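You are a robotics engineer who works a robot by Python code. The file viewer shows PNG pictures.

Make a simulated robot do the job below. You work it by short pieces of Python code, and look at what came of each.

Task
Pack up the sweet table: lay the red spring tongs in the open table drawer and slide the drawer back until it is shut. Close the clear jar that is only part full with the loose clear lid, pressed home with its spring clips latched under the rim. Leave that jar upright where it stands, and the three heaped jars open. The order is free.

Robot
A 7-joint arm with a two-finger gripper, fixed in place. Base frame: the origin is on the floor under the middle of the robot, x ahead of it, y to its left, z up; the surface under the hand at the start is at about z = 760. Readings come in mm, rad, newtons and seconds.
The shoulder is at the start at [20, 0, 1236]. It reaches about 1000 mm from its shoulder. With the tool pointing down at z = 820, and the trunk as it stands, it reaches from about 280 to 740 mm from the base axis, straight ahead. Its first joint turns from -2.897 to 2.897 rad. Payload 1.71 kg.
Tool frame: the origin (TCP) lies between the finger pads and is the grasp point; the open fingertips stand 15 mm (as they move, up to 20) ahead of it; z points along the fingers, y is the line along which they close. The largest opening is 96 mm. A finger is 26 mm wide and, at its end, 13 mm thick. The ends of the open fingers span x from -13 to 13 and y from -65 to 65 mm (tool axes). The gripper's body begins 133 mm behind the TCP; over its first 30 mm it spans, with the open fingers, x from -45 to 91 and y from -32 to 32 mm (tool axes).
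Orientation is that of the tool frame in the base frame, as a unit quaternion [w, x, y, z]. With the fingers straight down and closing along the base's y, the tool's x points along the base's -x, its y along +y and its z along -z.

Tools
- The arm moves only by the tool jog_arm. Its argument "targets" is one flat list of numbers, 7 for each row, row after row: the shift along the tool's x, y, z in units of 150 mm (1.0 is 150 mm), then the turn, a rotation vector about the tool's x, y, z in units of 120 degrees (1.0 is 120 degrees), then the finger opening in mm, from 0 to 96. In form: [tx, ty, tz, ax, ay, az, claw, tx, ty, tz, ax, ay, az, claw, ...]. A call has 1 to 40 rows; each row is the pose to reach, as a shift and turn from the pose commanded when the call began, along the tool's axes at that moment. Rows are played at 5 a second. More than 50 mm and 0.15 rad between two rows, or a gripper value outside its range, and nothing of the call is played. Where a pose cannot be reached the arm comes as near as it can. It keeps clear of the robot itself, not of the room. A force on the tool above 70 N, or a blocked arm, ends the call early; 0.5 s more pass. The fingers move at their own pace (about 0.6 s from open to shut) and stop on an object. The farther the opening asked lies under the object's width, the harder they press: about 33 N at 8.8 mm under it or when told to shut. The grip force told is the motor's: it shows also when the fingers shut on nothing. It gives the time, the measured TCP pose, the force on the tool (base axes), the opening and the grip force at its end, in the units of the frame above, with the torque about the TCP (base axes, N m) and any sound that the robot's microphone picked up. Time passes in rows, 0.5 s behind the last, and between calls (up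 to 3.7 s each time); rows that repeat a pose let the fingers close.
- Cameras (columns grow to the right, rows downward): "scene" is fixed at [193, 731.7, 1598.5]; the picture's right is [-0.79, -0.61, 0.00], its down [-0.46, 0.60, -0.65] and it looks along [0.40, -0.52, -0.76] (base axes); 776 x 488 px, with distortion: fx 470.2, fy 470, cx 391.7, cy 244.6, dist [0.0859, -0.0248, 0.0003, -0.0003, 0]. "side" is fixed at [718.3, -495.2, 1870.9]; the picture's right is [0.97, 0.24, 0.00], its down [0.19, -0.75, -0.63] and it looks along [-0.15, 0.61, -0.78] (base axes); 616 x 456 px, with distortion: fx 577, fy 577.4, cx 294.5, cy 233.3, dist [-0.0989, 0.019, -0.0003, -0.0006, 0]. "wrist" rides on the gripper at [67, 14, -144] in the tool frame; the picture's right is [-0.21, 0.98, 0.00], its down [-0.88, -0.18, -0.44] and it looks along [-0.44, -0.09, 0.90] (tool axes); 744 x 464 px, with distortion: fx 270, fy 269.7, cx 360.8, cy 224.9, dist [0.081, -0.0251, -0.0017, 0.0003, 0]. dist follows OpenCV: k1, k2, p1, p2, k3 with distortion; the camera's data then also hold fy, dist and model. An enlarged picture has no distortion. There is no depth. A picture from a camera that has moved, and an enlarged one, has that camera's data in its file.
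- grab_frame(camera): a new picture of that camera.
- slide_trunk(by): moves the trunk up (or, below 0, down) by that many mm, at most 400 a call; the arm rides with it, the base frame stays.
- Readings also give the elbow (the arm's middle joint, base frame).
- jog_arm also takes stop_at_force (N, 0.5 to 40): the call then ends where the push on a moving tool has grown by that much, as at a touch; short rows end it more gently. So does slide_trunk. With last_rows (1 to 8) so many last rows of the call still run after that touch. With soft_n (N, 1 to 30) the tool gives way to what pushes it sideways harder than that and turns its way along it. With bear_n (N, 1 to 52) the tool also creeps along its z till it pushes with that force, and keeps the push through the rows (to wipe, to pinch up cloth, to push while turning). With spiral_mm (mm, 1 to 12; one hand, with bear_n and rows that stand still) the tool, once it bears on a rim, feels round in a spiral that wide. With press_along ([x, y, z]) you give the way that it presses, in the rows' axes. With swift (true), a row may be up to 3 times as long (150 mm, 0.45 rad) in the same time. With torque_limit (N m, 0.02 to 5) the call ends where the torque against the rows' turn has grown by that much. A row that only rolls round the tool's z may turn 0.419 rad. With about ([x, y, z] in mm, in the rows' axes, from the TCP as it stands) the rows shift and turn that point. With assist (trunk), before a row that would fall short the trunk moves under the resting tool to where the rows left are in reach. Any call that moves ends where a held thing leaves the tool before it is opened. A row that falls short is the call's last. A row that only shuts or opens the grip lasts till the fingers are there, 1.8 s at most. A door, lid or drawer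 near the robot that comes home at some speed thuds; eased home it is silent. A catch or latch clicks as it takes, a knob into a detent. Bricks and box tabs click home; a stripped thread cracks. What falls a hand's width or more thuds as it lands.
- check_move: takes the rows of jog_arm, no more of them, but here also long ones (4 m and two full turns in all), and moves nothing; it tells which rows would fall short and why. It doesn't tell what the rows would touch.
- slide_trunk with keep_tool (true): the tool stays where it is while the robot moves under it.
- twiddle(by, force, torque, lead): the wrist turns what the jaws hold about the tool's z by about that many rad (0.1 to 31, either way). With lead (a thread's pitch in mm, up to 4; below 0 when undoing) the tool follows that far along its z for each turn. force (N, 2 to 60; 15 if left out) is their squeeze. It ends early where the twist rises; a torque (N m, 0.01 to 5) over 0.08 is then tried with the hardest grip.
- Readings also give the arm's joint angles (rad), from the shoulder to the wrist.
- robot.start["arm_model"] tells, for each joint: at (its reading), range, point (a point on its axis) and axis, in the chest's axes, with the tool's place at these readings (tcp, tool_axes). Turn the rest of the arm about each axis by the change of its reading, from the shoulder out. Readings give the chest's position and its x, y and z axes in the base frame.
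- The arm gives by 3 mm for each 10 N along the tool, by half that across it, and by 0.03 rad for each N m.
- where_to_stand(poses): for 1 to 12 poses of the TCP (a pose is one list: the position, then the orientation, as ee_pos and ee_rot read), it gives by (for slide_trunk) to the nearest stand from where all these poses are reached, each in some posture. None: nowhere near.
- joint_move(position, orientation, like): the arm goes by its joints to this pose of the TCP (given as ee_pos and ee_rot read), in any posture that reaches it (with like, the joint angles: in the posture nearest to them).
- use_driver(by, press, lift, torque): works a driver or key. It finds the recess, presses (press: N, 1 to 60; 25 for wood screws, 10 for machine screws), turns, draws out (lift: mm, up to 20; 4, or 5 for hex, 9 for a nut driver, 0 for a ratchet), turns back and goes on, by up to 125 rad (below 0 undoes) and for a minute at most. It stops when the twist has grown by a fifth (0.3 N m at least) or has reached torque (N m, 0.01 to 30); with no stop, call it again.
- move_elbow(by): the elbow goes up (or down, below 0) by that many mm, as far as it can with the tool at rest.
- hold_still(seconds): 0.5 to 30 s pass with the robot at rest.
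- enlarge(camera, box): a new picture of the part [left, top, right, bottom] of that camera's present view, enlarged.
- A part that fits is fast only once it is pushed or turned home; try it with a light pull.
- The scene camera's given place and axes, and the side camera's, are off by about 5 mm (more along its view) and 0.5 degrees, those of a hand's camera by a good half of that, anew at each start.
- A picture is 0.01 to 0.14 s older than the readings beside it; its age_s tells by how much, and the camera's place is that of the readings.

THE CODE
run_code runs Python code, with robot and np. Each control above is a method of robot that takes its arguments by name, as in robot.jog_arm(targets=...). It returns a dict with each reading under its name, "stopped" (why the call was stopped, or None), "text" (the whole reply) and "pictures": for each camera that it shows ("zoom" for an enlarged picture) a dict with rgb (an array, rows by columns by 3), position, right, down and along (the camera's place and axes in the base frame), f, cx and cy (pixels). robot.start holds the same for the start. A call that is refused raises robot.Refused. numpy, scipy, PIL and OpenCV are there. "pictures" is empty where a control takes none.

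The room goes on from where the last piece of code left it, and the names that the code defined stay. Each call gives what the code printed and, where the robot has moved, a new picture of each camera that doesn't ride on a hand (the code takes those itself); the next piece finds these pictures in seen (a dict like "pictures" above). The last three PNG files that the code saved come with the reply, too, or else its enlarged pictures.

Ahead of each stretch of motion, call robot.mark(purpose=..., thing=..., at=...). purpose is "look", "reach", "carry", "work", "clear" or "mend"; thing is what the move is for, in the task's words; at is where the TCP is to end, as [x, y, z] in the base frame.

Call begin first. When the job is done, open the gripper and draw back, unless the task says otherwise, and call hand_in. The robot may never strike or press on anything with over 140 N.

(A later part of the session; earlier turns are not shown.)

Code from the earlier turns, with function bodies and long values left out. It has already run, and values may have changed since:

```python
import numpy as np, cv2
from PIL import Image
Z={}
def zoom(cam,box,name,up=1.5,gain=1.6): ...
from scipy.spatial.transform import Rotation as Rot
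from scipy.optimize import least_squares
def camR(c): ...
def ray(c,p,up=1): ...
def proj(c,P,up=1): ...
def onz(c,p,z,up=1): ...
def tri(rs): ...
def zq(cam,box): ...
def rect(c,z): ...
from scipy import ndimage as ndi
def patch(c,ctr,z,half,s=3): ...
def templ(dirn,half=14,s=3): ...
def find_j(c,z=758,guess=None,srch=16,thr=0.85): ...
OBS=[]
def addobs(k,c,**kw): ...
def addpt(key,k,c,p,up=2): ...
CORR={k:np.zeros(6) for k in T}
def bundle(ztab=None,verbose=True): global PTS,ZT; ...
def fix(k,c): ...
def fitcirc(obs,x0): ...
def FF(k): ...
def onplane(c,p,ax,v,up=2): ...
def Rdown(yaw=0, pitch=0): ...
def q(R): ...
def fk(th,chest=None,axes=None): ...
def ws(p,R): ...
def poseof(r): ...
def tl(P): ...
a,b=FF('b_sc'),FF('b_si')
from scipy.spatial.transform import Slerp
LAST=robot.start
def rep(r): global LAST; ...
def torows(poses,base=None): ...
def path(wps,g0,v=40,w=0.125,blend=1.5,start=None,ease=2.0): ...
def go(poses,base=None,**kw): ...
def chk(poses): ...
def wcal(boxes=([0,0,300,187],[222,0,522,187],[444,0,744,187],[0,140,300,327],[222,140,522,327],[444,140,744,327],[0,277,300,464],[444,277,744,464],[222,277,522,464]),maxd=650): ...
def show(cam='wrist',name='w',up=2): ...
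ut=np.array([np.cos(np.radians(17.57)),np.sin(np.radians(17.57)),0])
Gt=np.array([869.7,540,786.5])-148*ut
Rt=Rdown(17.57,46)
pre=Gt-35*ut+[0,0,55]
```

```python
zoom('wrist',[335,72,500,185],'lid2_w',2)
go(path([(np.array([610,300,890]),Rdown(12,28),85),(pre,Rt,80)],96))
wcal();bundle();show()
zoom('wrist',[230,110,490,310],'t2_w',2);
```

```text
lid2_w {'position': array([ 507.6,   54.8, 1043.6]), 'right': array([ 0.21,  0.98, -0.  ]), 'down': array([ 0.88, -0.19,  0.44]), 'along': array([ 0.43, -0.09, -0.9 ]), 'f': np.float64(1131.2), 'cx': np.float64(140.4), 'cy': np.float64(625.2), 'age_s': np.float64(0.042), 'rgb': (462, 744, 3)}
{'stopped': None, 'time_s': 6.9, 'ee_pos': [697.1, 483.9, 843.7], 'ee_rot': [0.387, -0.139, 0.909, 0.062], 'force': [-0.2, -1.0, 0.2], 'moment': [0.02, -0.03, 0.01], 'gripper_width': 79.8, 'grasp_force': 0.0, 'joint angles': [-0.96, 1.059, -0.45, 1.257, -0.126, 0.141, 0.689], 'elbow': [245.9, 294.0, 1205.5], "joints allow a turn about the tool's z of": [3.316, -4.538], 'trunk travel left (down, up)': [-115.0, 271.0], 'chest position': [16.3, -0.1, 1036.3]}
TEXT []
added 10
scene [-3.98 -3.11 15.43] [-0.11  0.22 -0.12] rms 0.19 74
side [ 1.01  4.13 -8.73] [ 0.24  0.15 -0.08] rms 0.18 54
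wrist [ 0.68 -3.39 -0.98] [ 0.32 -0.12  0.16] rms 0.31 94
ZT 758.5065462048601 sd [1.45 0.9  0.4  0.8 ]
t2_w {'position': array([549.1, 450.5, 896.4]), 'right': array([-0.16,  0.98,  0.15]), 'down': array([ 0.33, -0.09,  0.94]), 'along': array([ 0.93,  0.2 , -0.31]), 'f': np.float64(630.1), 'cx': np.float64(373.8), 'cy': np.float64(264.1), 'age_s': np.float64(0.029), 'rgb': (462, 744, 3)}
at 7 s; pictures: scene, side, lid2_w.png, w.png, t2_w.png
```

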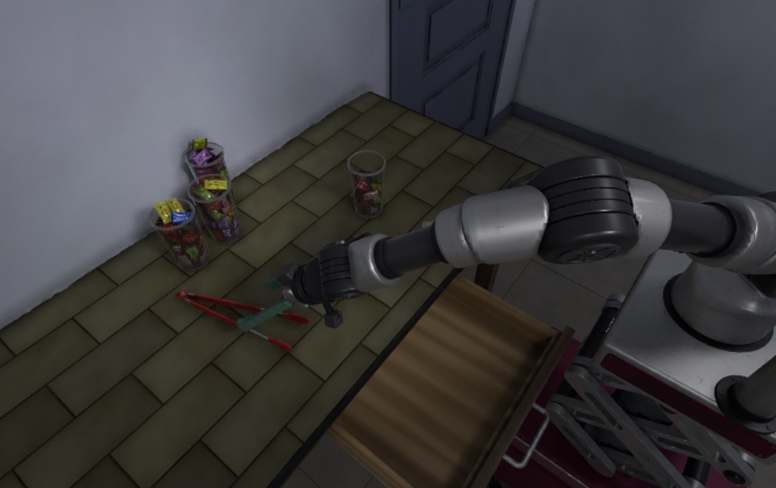

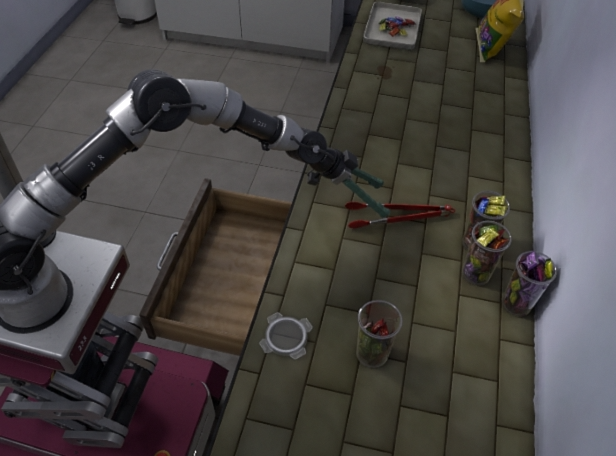

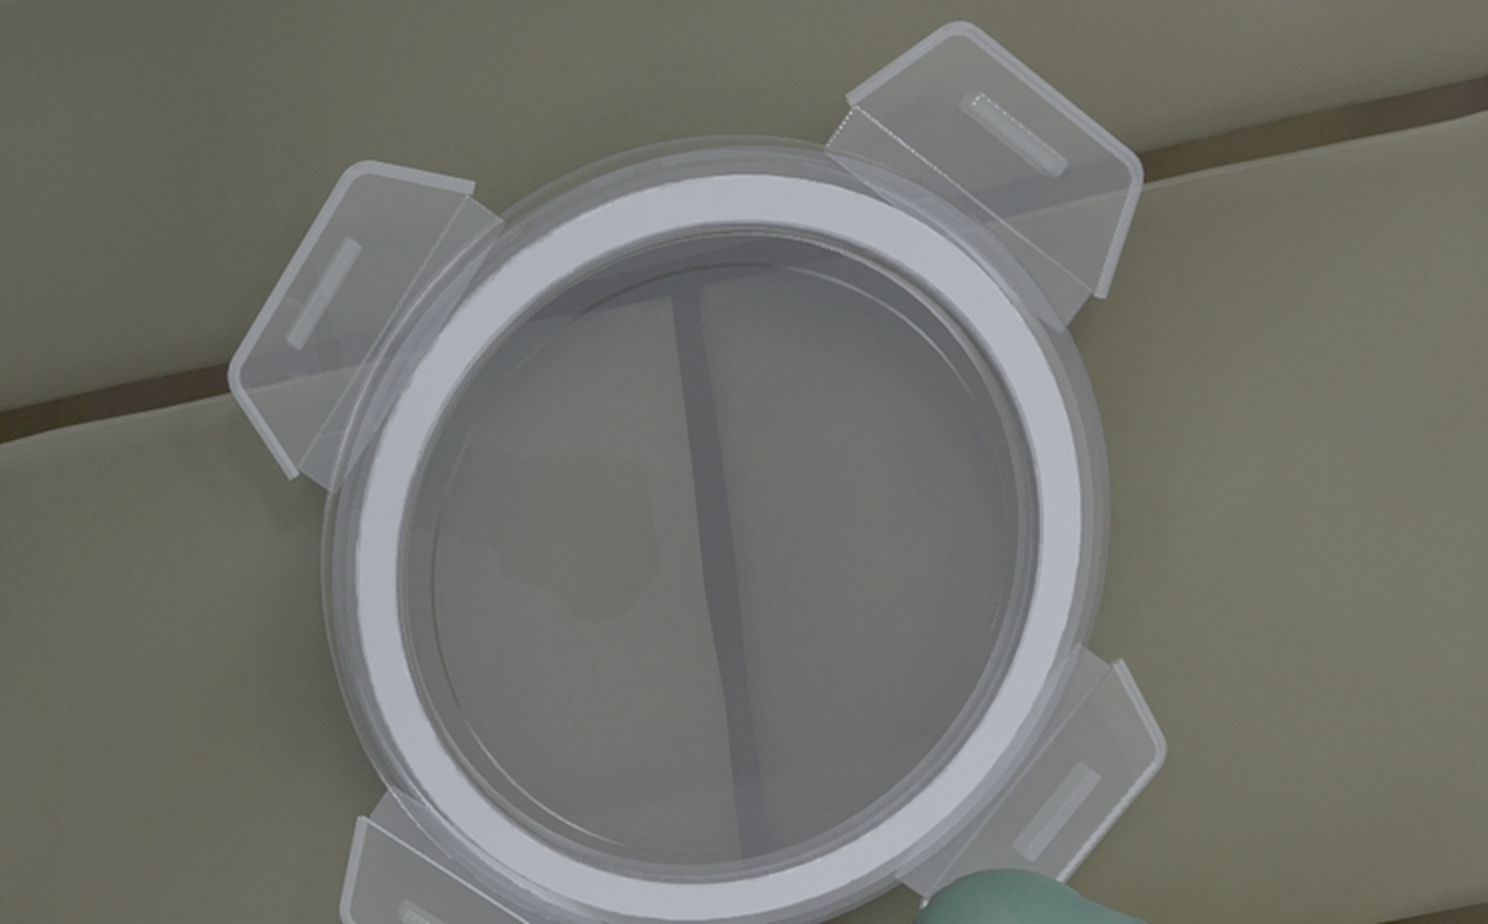

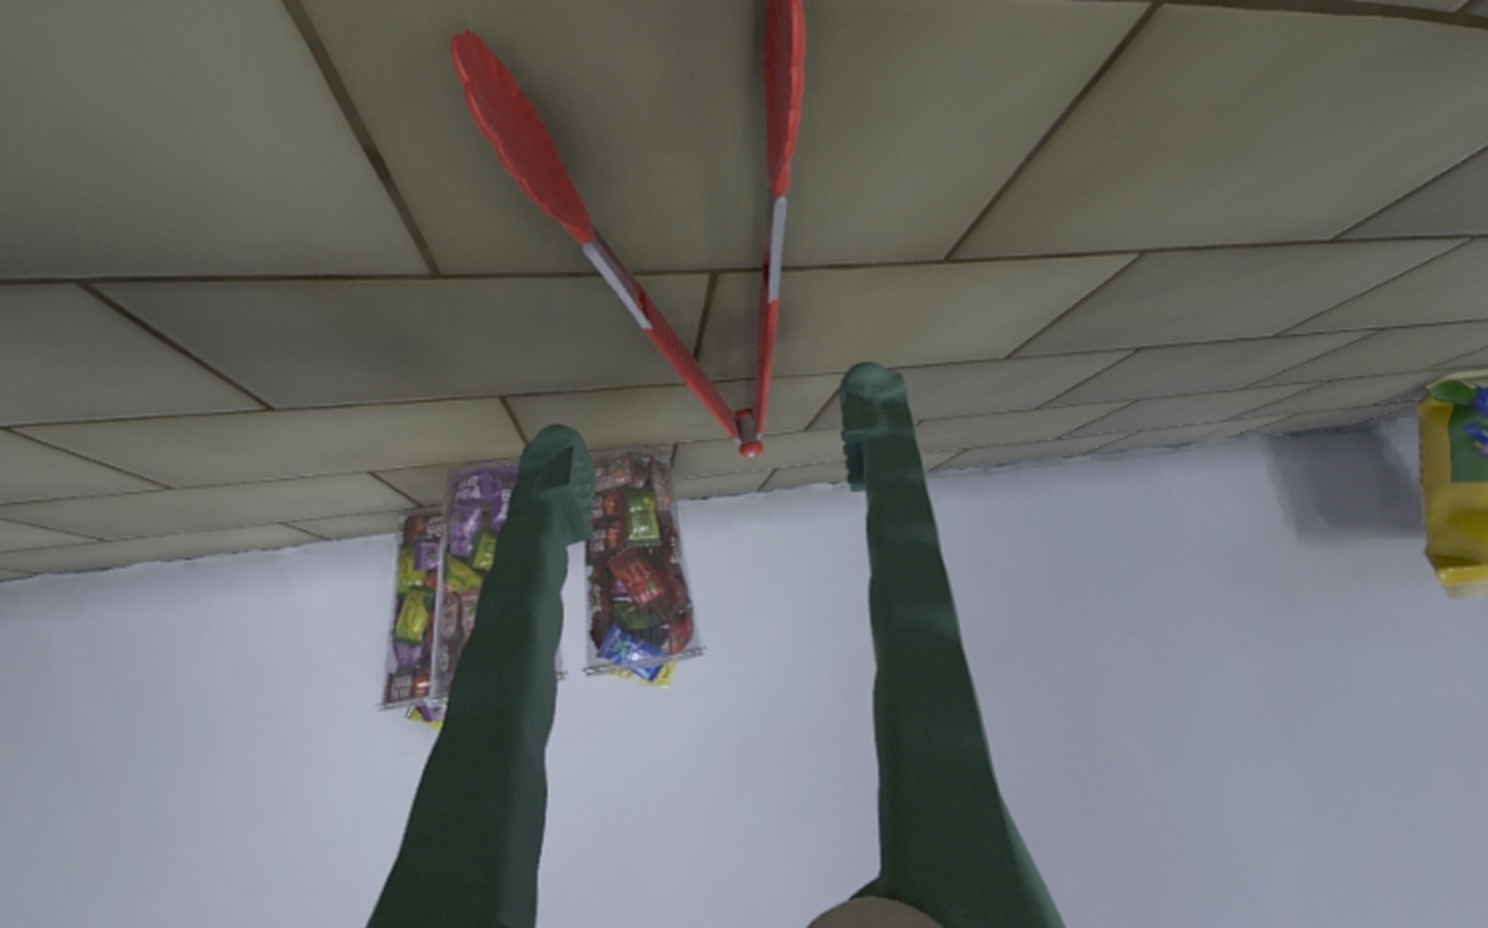

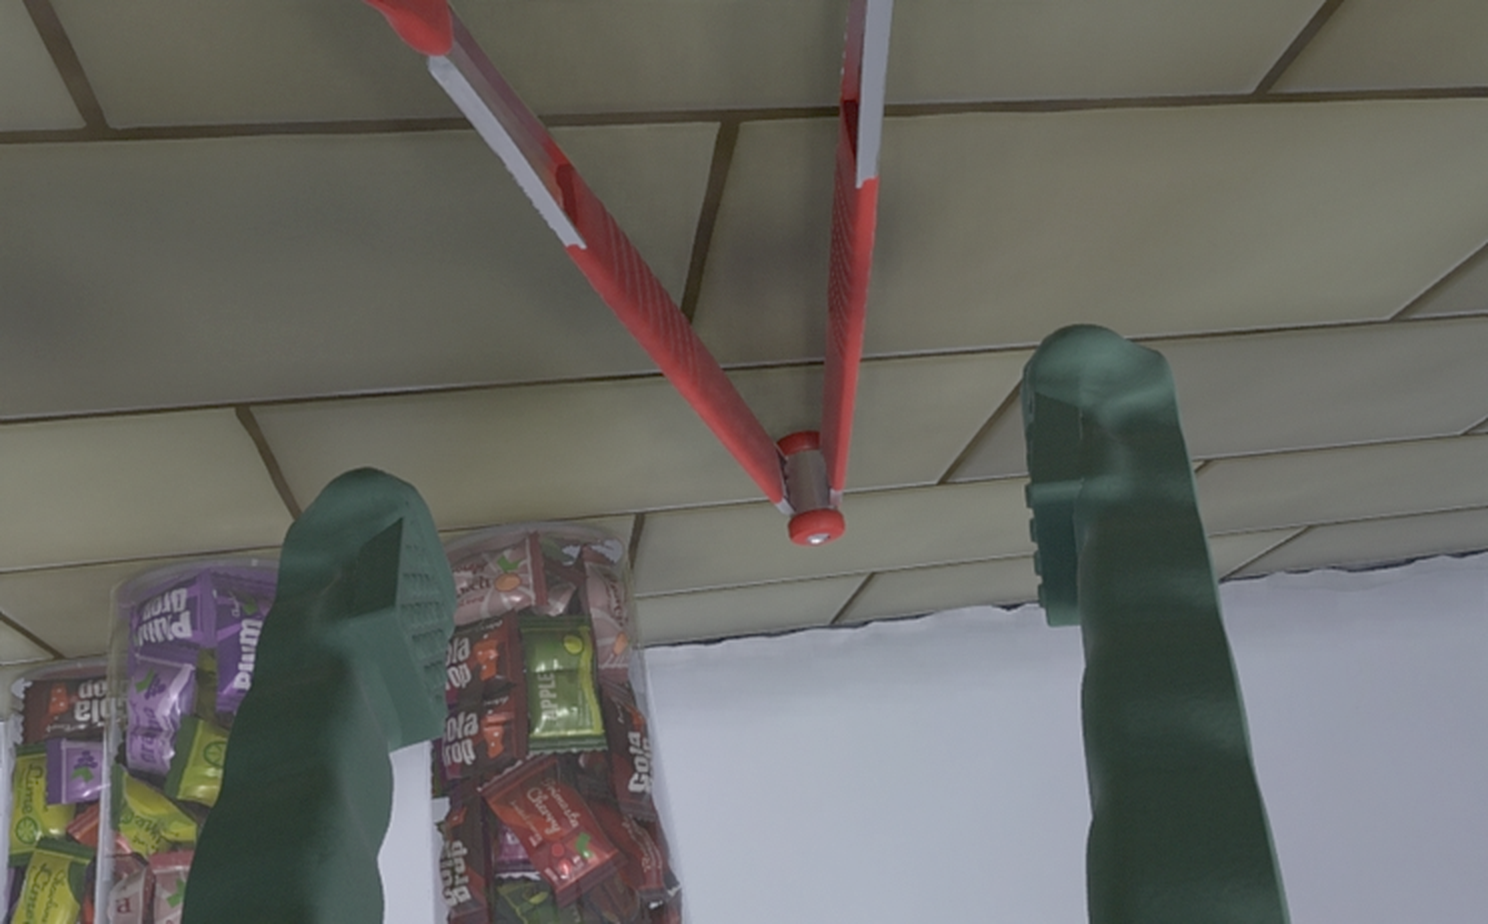

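```python
for n,(k2,kk,a_,b_) in enumerate([('side','g_si',(1183,372),(676,510)),('side','g_si',(1197,547),(727,517)),('scene','g_sc',(240,553),(779,582)),('scene','g_sc',(302,705),(720,567))]):
    addpt(f'F{n}','wrist',Z['g_w'],a_);addpt(f'F{n}',k2,Z[kk],b_)
PC={}
def bundle(ztab=None,verbose=True):
    global ZT,PTS
    ob=[o for o in OBS if len({tuple(p[1]) for p in OBS if p[3]==o[3]})>1]
    keys=sorted({o[3] for o in ob},key=str);ki={k:i for i,k in enumerate(keys)}
    names=['scene','side','wrist'];ci=np.array([names.index(o[0]) for o in ob]);pi=np.array([ki[o[3]] for o in ob])
    ps=list(dict.fromkeys(tuple(o[1]) for o in ob if o[0]=='wrist'));wi=np.array([ps.index(tuple(o[1]))+1 if o[0]=='wrist' else 0 for o in ob])
    O=np.array([o[1] for o in ob]);R=np.array([o[2] for o in ob]);D=np.array([o[4] for o in ob])
    plane=np.array([isinstance(k,tuple) for k in keys]);fi=[ki[f'F{n}'] for n in range(4)]
    def solve(x):
        c=x[:18].reshape(3,6)[ci]+np.r_[np.zeros(6),x[19:]].reshape(-1,6)[wi];dR=Rot.from_rotvec(c[:,3:]).as_matrix()
        o=O+np.einsum('nij,nj->ni',R,c[:,:3]);d=np.einsum('nij,njk,nk->ni',R,dR,D)
        Mx=np.eye(3)-d[:,:,None]*d[:,None,:]
        A=np.zeros((len(keys),3,3));b=np.zeros((len(keys),3))
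        np.add.at(A,pi,Mx);np.add.at(b,pi,np.einsum('nij,nj->ni',Mx,o))
        A[plane,2,2]+=1e4;b[plane,2]+=1e4*x[18]
        P=np.linalg.solve(A,b[...,None])[...,0]
        return P,np.einsum('nij,nj->ni',Mx,P[pi]-o)
    sig=np.r_[np.array([[3,3,9,.005,.005,.005],[3,3,9,.005,.005,.005],[1.8,1.8,3,.003,.003,.003]]).ravel(),8 if ztab is None else 0.5,np.tile([.5,.5,.5,.0015,.0015,.0015],len(ps))]
    x0=np.zeros(len(sig));x0[18]=760 if ztab is None else ztab
    def res(x):
        P,e=solve(x)
        return np.r_[e.ravel()/0.25,(x-x0)/sig,tl(P[fi].mean(0))[:2]/0.7]
    s=least_squares(res,x0,loss='soft_l1',f_scale=3,x_scale=sig)
    P,e=solve(s.x)
    for n,c in zip(names,s.x[:18].reshape(3,6)): CORR[n]=c
    for p_,c in zip(ps,s.x[19:].reshape(-1,6)): PC[p_]=c
    ZT=s.x[18];PTS=dict(zip(keys,P))
    if verbose:
        for i,n in enumerate(names): print(n,CORR[n][:3],np.degrees(CORR[n][3:]),'rms',np.sqrt((e[ci==i]**2).sum(1).mean()).round(2),(ci==i).sum())
        for p_ in ps: print('  pose',np.array(p_),PC[p_][:3],np.degrees(PC[p_][3:]))
        print('ZT',ZT,'sd',np.sqrt(np.diag(np.linalg.inv(s.jac.T@s.jac)))[[12,13,14,18]],'fing',tl(P[fi].mean(0)),'lid',np.mean([PTS[f'L{i}'] for i in range(16)],0))
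def fix(k,c):
    c=dict(c);R=camR(c);x=CORR[k]+PC.get(tuple(c['position']),0);c['position']=c['position']+R@x[:3];R=R@Rot.from_rotvec(x[3:]).as_matrix()
    c['right'],c['down'],c['along']=R.T;return c
bundle()
sR=tri([ray(FF('t_w'),(817,474),2),ray(FF('t_si'),(492,489),2),ray(FF('t_sc'),(950,395),2),ray(FF('t2_w'),(576,246),2)])
sL=tri([ray(FF('t_w'),(992,398),2),ray(FF('t_si'),(466,358),2),ray(FF('t_sc'),(824,592),2),ray(FF('t2_w'),(867,181),2)])
print(sR,sL,PTS['piv'])
zoom('wrist',[285,305,360,352],'rim_w',2);
```

```text
scene [-2.68 -2.92 16.32] [-0.06  0.02 -0.26] rms 0.18 76
side [ 7.42  0.42 -7.  ] [ 0.19 -0.07 -0.19] rms 0.14 56
wrist [ 3.19 -2.72 -1.2 ] [ 0.11 -0.05 -0.02] rms 0.14 98
  pose [ 508.5   54.1 1243. ] [ 0.71 -0.09 -0.17] [ 0.09 -0.04  0.  ]
  pose [ 507.6   54.8 1043.6] [-0.19  0.1  -0.13] [-0.05  0.02 -0.04]
  pose [549.1 450.5 896.4] [-0.24 -0.2   0.27] [-0.01  0.01  0.03]
ZT 760.9011492192475 sd [0.74 0.87 0.89 1.22] fing [  1.01  -0.61 -26.  ] lid [559.9  98.5 768.5]
(array([725.  , 470.92, 783.99]), array([0.45, 0.27, 0.25, 0.31])) (array([710.88, 516.25, 784.01]), array([0.37, 0.39, 0.71, 0.55])) [870.02 541.82 791.33]
rim_w {'position': array([549.1, 450.5, 896.4]), 'right': array([-0.16,  0.98,  0.15]), 'down': array([ 0.33, -0.09,  0.94]), 'along': array([ 0.93,  0.2 , -0.31]), 'f': np.float64(2701.8), 'cx': np.float64(750.9), 'cy': np.float64(-793.8), 'age_s': np.float64(0.029), 'rgb': (462, 744, 3)}
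at 7 s; pictures: rim_w.png
```

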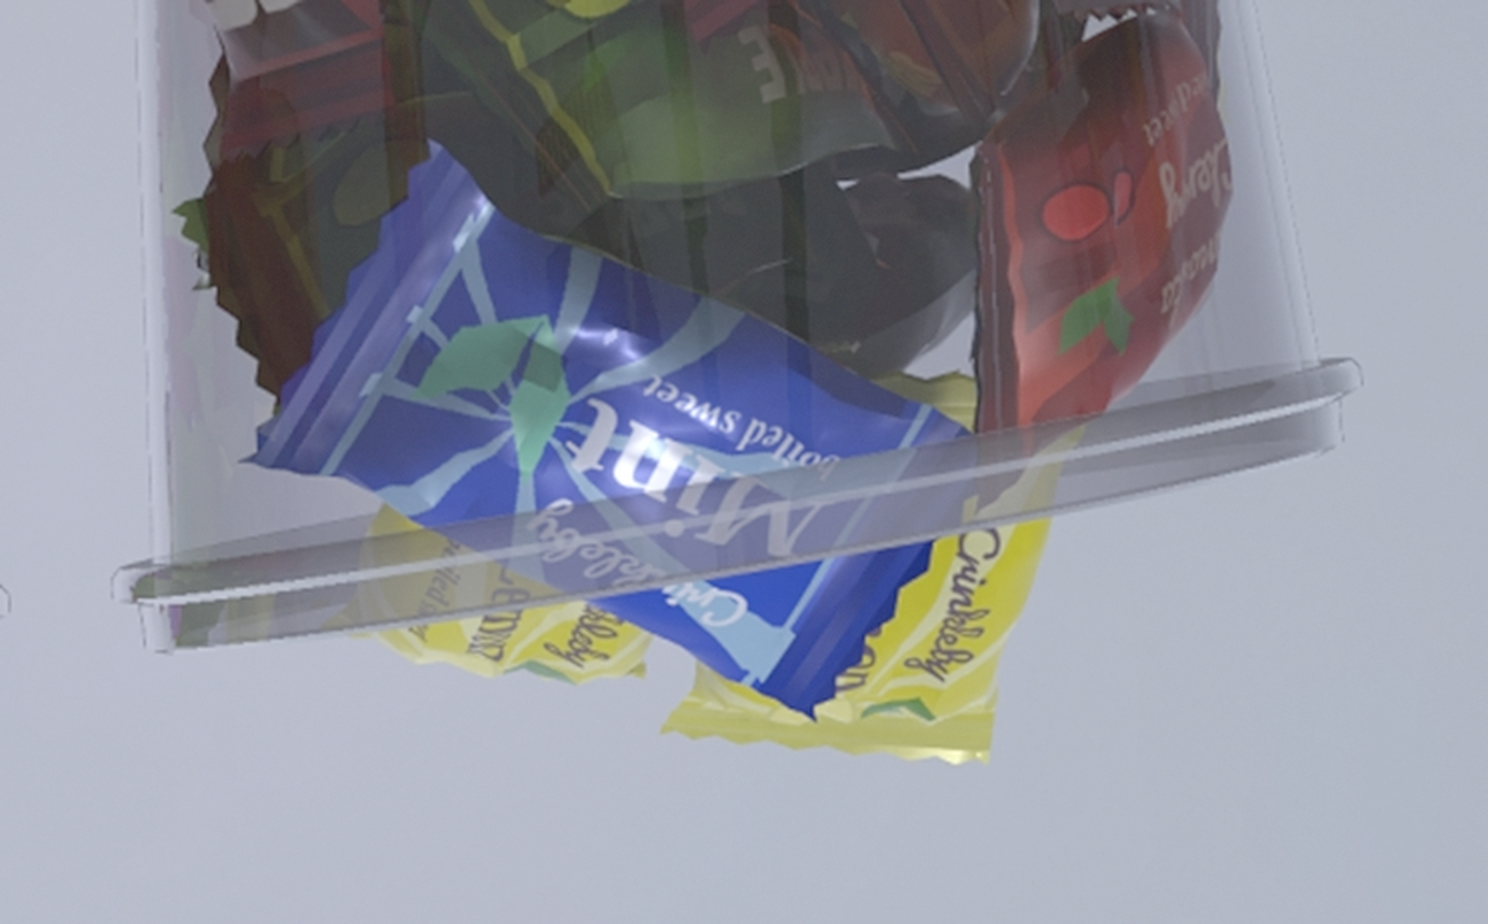

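```python
Gt=np.array([870.0,541.8,785.0])-146*ut
robot.mark(purpose='reach',thing='red spring tongs',at=[float(v) for v in Gt])
ps=path([(Gt,Rt,68)],80,v=25)
ps+= [(Gt,Rt,g) for g in (45,25,0,0)]
chk(ps)
go(ps)
show()
zoom('scene',[165,270,320,365],'t3_sc',1.5)
zoom('side',[335,180,465,250],'t3_si',1.5);
```

```text
9 every row is in reach
{'stopped': None, 'time_s': 10.0, 'ee_pos': [730.1, 498.0, 784.0], 'ee_rot': [0.384, -0.142, 0.911, 0.058], 'force': [0.6, -1.3, -0.6], 'mean force': [-0.31, -0.03, 0.62], 'moment': [-0.02, 0.11, 0.05], 'gripper_width': 11.2, 'grasp_force': 32.6, 'joint angles': [-0.894, 1.237, -0.424, 1.023, -0.113, 0.195, 0.689], 'elbow': [277.9, 296.7, 1135.8], "joints allow a turn about the tool's z of": [3.142, -4.363], 'trunk travel left (down, up)': [-115.0, 271.0], 'chest position': [16.5, -0.1, 1036.3]}
TEXT []
t3_sc {'position': array([ 193. ,  731.7, 1598.5]), 'right': array([-0.79, -0.61,  0.  ]), 'down': array([-0.46,  0.6 , -0.65]), 'along': array([ 0.4 , -0.52, -0.76]), 'f': np.float64(2409.6), 'cx': np.float64(1140.5), 'cy': np.float64(-126.4), 'age_s': np.float64(0.086), 'rgb': (487, 776, 3)}
t3_si {'position': array([ 718.3, -495.2, 1870.9]), 'right': array([0.97, 0.24, 0.  ]), 'down': array([ 0.19, -0.75, -0.63]), 'along': array([-0.15,  0.61, -0.78]), 'f': np.float64(2699.1), 'cx': np.float64(-189.8), 'cy': np.float64(314.0), 'age_s': np.float64(0.055), 'rgb': (456, 616, 3)}
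at 10 s; pictures: scene, side, w.png, t3_sc.png, t3_si.png
```

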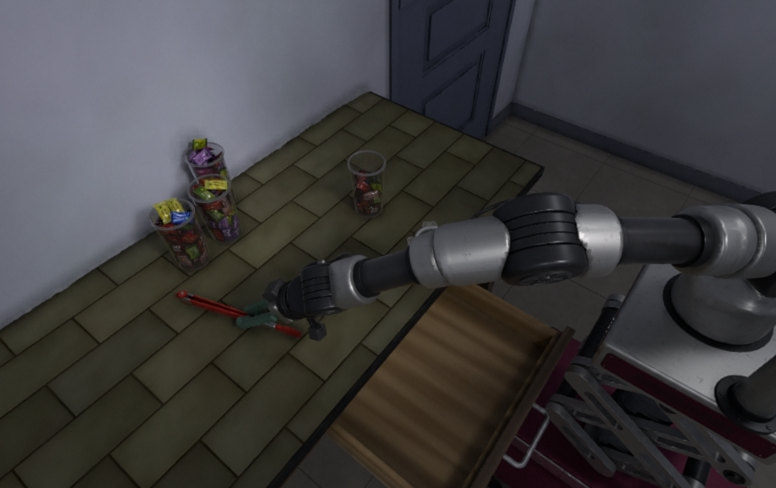

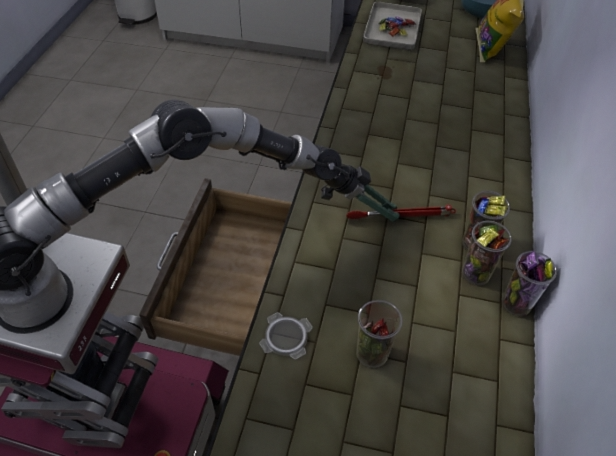

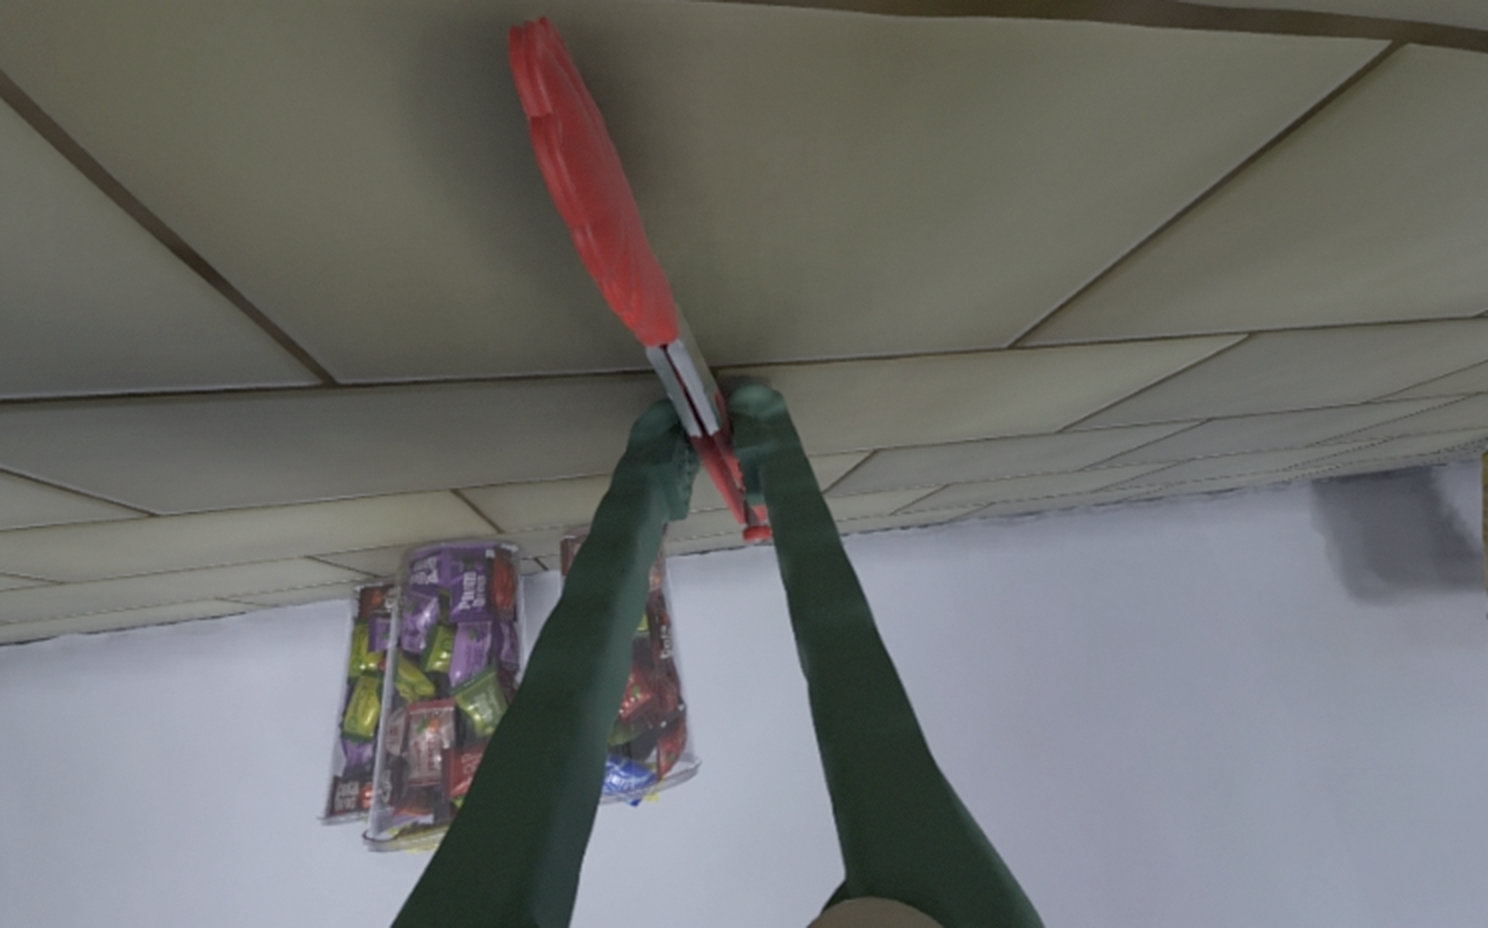

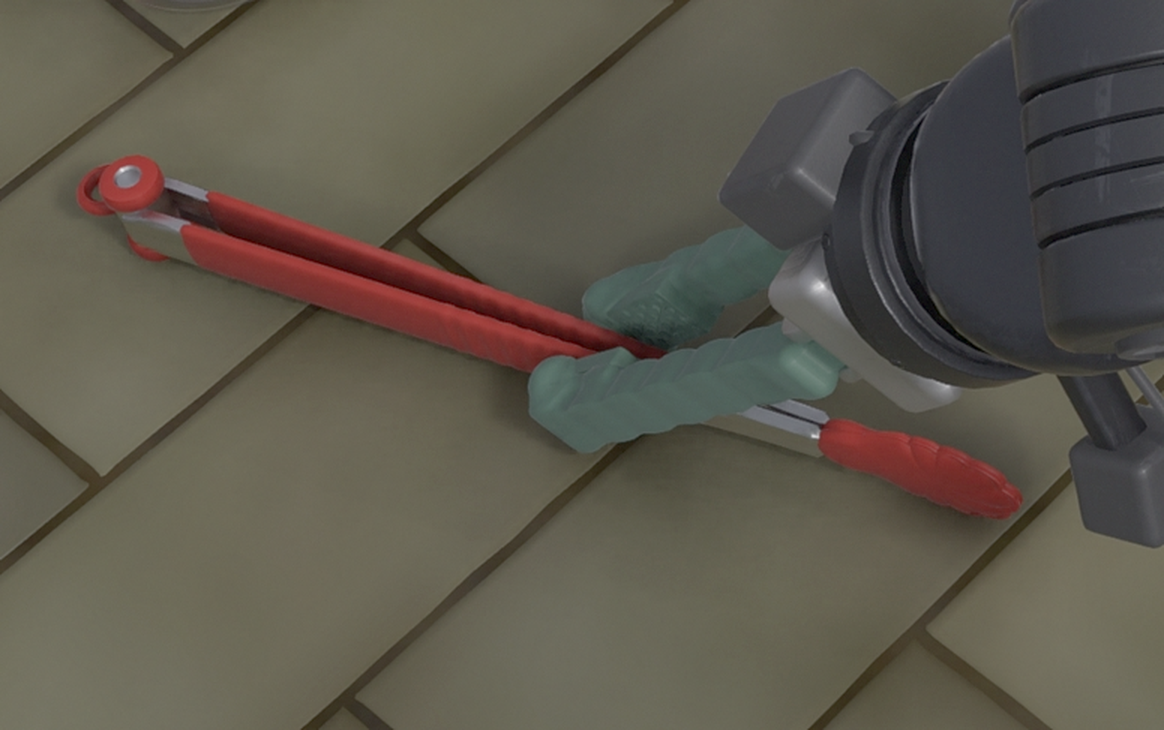

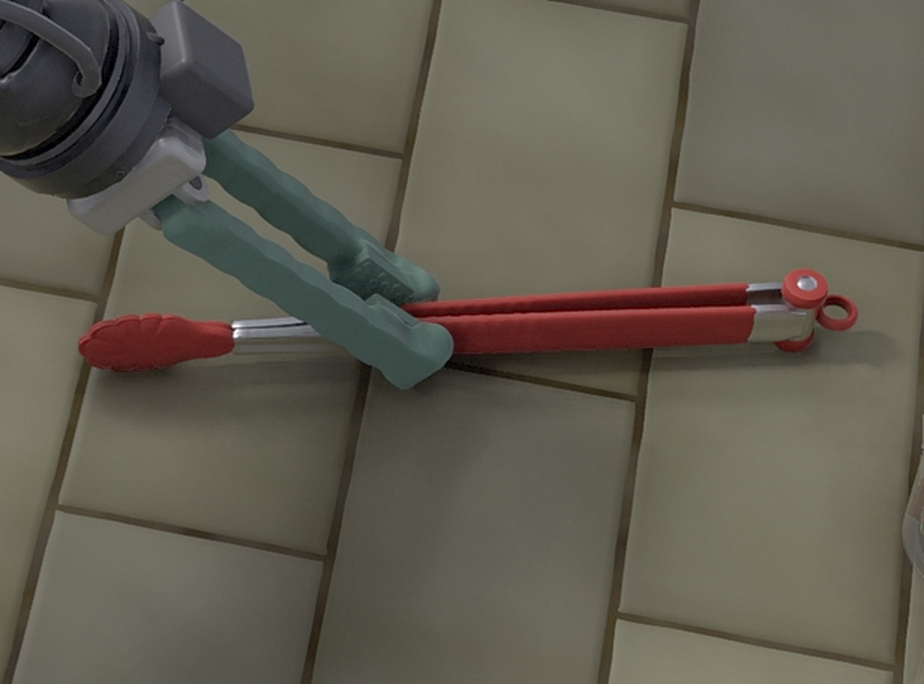

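```python
Rd=Rdown(72,46);Pd=np.array([362,328,645.])
robot.mark(purpose='carry',thing='red spring tongs',at=[float(v) for v in Pd])
ps=path([(Gt-15*ut+[0,0,55],Rt,0),(np.array([400,345,835]),Rdown(62,46),0),(np.array([362,328,790]),Rd,0),(np.array([362,328,705]),Rd,0)],0,v=36,w=0.11)
chk(ps)
go(ps)
show()
zoom('scene',[320,230,600,487],'d2_sc',2)
zoom('side',[120,170,300,365],'d2_si',2);
```

```text
18 every row is in reach
{'stopped': None, 'time_s': 14.1, 'ee_pos': [360.1, 327.9, 704.4], 'ee_rot': [0.317, -0.543, 0.743, 0.228], 'force': [-0.4, 0.0, -0.2], 'moment': [-0.04, -0.01, -0.01], 'gripper_width': 11.2, 'grasp_force': 32.4, 'joint angles': [-0.719, 1.009, -0.211, 2.41, -0.644, -1.129, -0.051], 'elbow': [294.7, 231.2, 1219.5], "joints allow a turn about the tool's z of": [5.585, -4.014], 'trunk travel left (down, up)': [-115.0, 271.0], 'chest position': [17.3, -0.4, 1035.4]}
TEXT []
d2_sc {'position': array([ 193. ,  731.7, 1598.5]), 'right': array([-0.79, -0.61,  0.  ]), 'down': array([-0.46,  0.6 , -0.65]), 'along': array([ 0.4 , -0.52, -0.76]), 'f': np.float64(910.1), 'cx': np.float64(258.6), 'cy': np.float64(28.0), 'age_s': np.float64(0.109), 'rgb': (487, 776, 3)}
d2_si {'position': array([ 718.3, -495.2, 1870.9]), 'right': array([0.97, 0.24, 0.  ]), 'down': array([ 0.19, -0.75, -0.63]), 'along': array([-0.15,  0.61, -0.78]), 'f': np.float64(1332.0), 'cx': np.float64(505.7), 'cy': np.float64(147.4), 'age_s': np.float64(0.079), 'rgb': (456, 616, 3)}
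at 14 s; pictures: scene, side, w.png, d2_sc.png, d2_si.png
```

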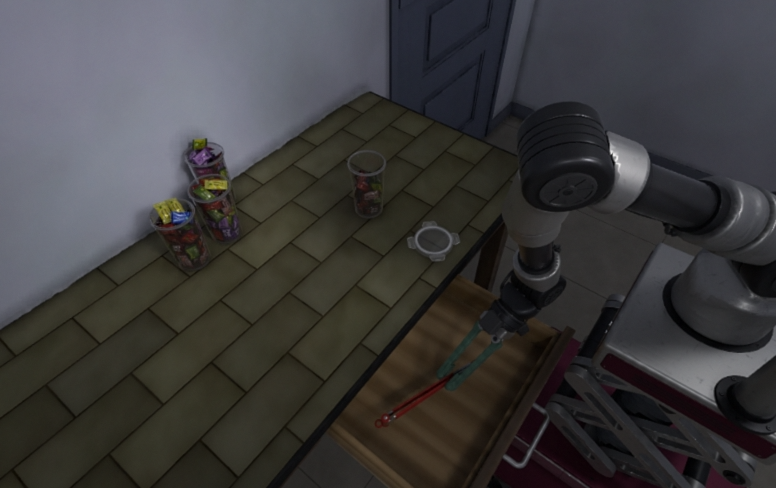

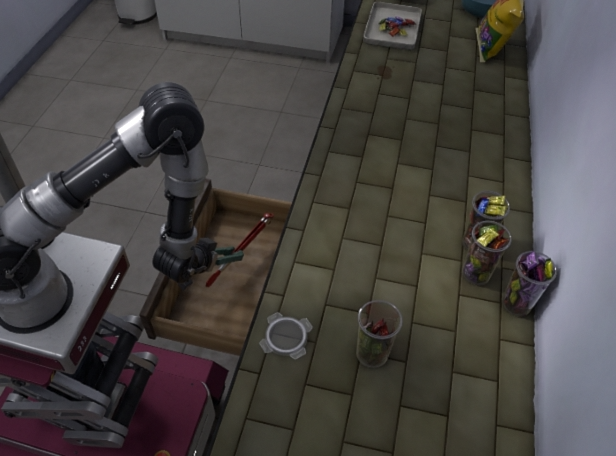

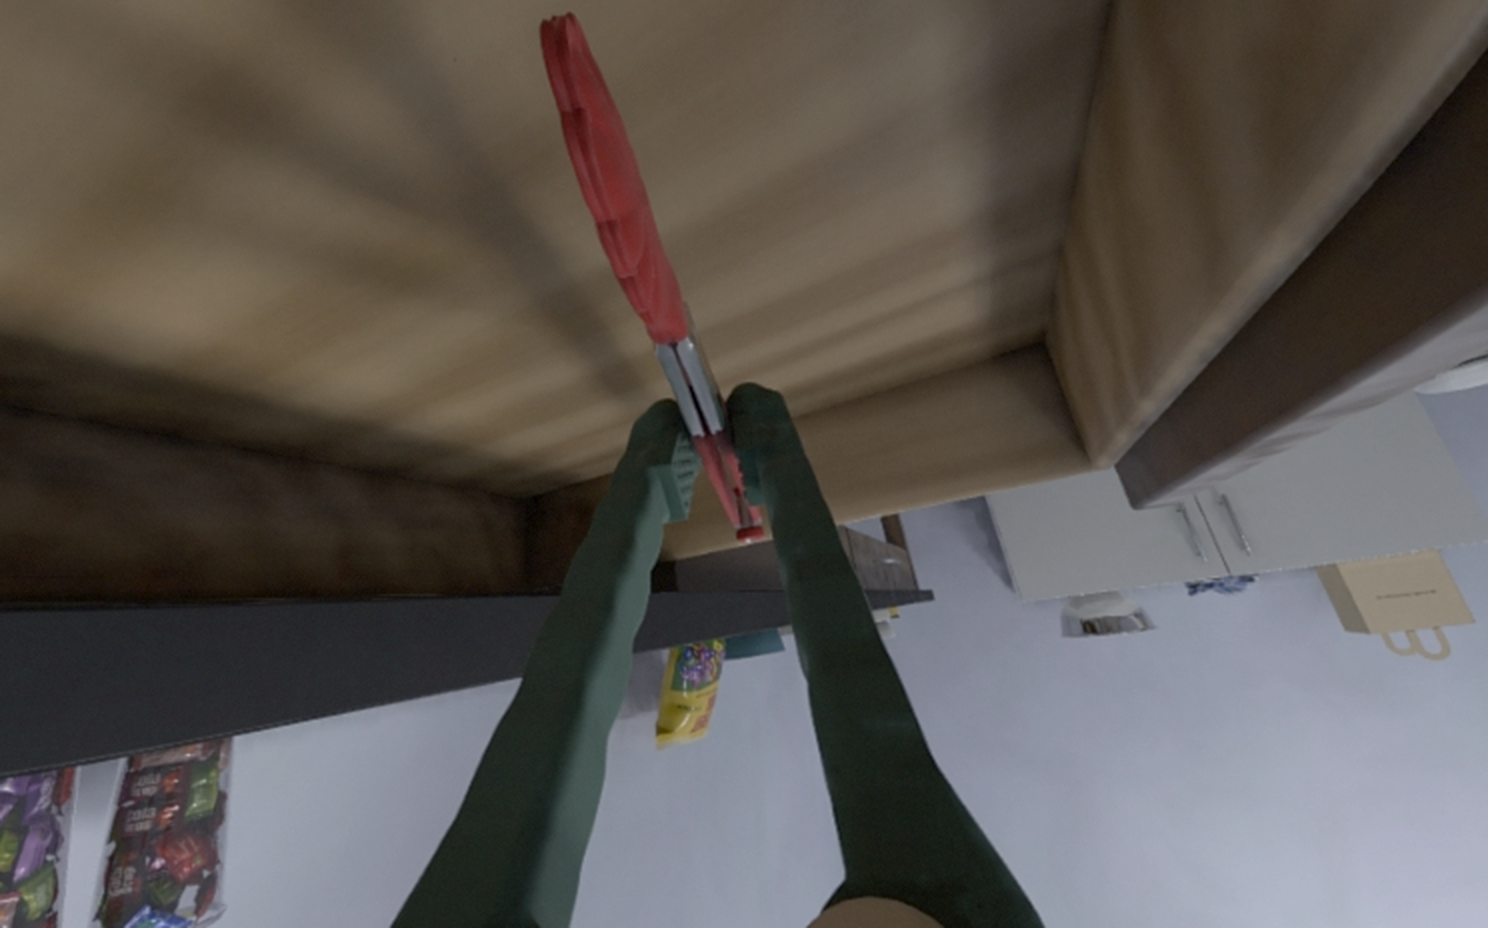

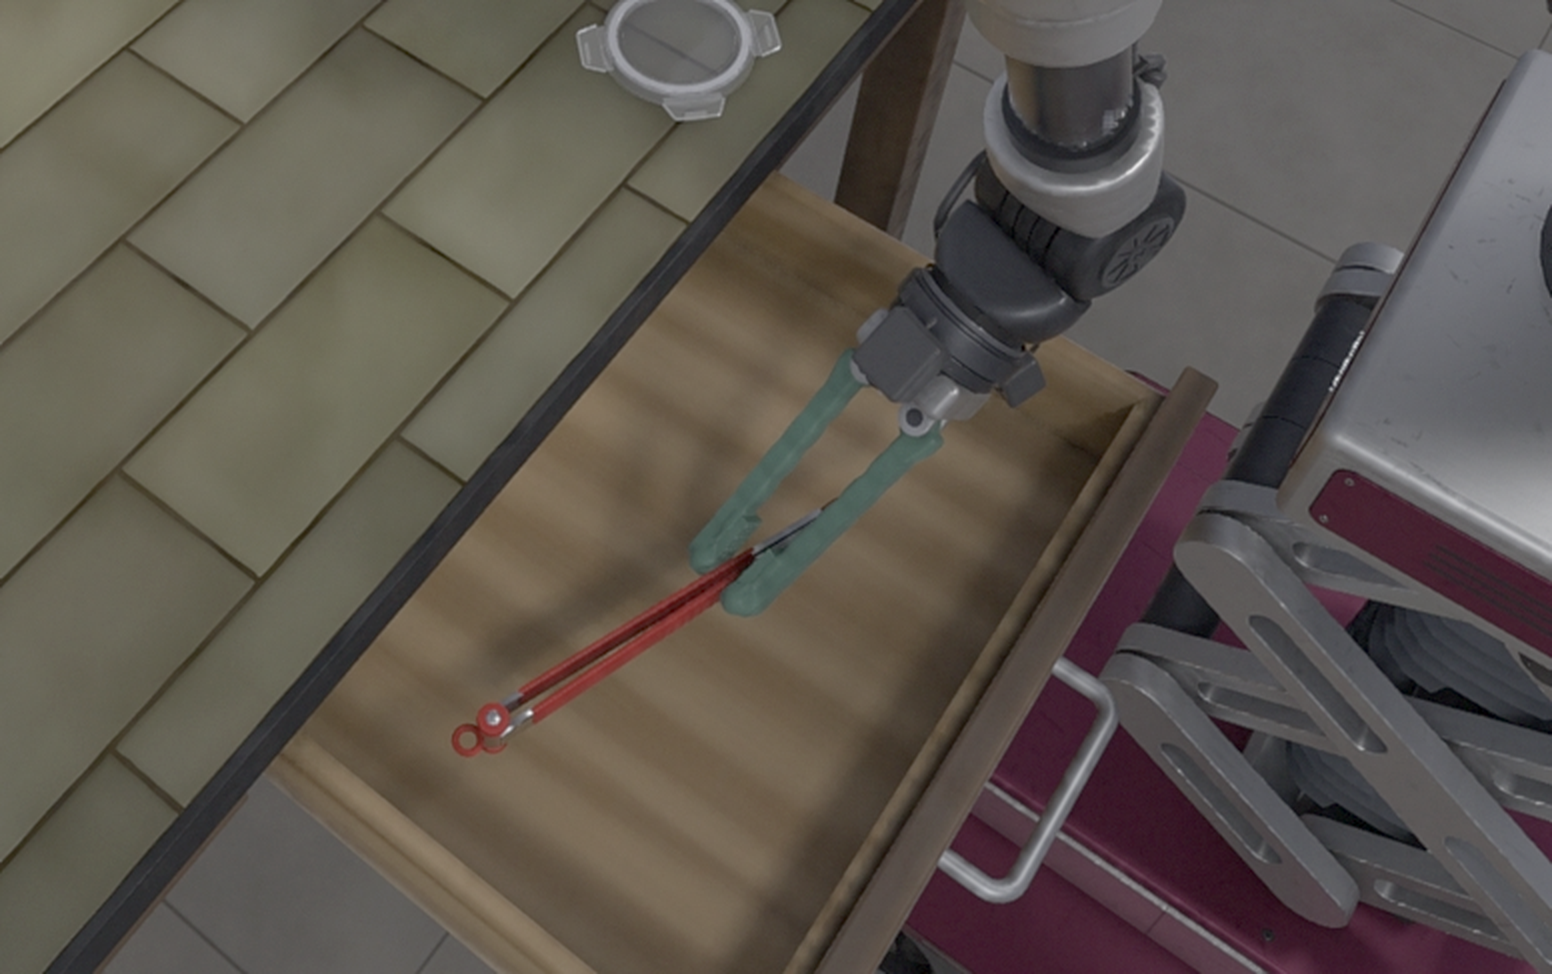

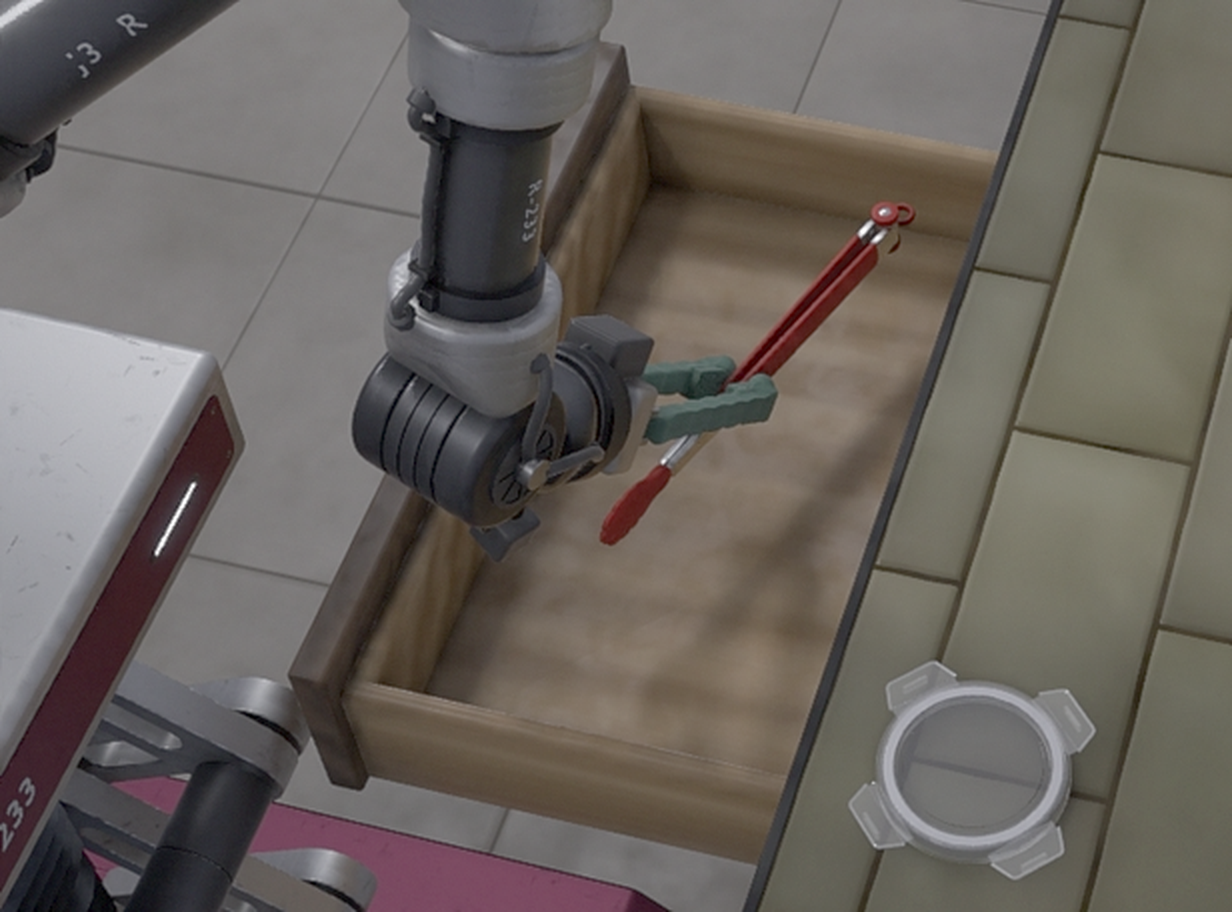

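```python
W=fix('wrist',Z['w']);Wd=Z['w']
fc=tri([ray(W,(1046,342),2),ray(FF('d2_si'),(652,181),2)]);print('floor',fc)
print('back corner',onplane(W,(527,497),1,fc[0][1]))
print('apron',onplane(W,(677,575),1,550),onplane(W,(677,590),1,550))
zoom('wrist',[290,230,490,340],'ap_w',2)
zf=fc[0][2]+23.1
p,R=poseof(LAST)
ps=[(np.array([p[0],p[1],z]),R,0) for z in np.arange(p[2]-5,zf-8,-5)]
go(ps,stop_at_force=3)
print(zf)
zoom('side',[180,200,300,310],'d3_si',2);
```

```text
floor (array([239.13, 527.2 , 626.79]), array([0.56, 0.56]))
back corner [631.89 527.2  625.03]
apron [508.56 550.   711.66] [509.99 550.   722.45]
ap_w {'position': array([301.4, 188.8, 756.7]), 'right': array([-0.89,  0.44,  0.14]), 'down': array([0.26, 0.22, 0.94]), 'along': array([ 0.38,  0.87, -0.31]), 'f': np.float64(1017.5), 'cx': np.float64(265.2), 'cy': np.float64(6.7), 'age_s': np.float64(0.028), 'rgb': (462, 744, 3)}
{'stopped': "stopped in row 12: the force on the tool changed by as much as was asked; the commanded pose now lies on the row's line, as far along as the tool got", 'time_s': 17.1, 'ee_pos': [360.7, 327.6, 649.8], 'ee_rot': [0.319, -0.541, 0.744, 0.227], 'force': [0.4, 0.3, -1.1], 'moment': [-0.01, 0.04, 0.01], 'gripper_width': 11.2, 'grasp_force': 32.2, 'joint angles': [-0.705, 1.173, -0.19, 2.323, -0.602, -1.194, -0.093], 'elbow': [316.1, 244.2, 1159.9], "joints allow a turn about the tool's z of": [5.585, -3.665], 'trunk travel left (down, up)': [-116.0, 270.0], 'chest position': [16.0, 0.6, 1037.5], 'stopped in row 12': "the force on the tool changed by as much as was asked; the commanded pose now lies on the row's line, as far along as the tool got"}
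TEXT []
649.8889504060077
d3_si {'position': array([ 718.3, -495.2, 1870.9]), 'right': array([0.97, 0.24, 0.  ]), 'down': array([ 0.19, -0.75, -0.63]), 'along': array([-0.15,  0.61, -0.78]), 'f': np.float64(2379.4), 'cx': np.float64(533.8), 'cy': np.float64(137.5), 'age_s': np.float64(0.111), 'rgb': (456, 616, 3)}
at 17 s; pictures: scene, side, ap_w.png, d3_si.png
```

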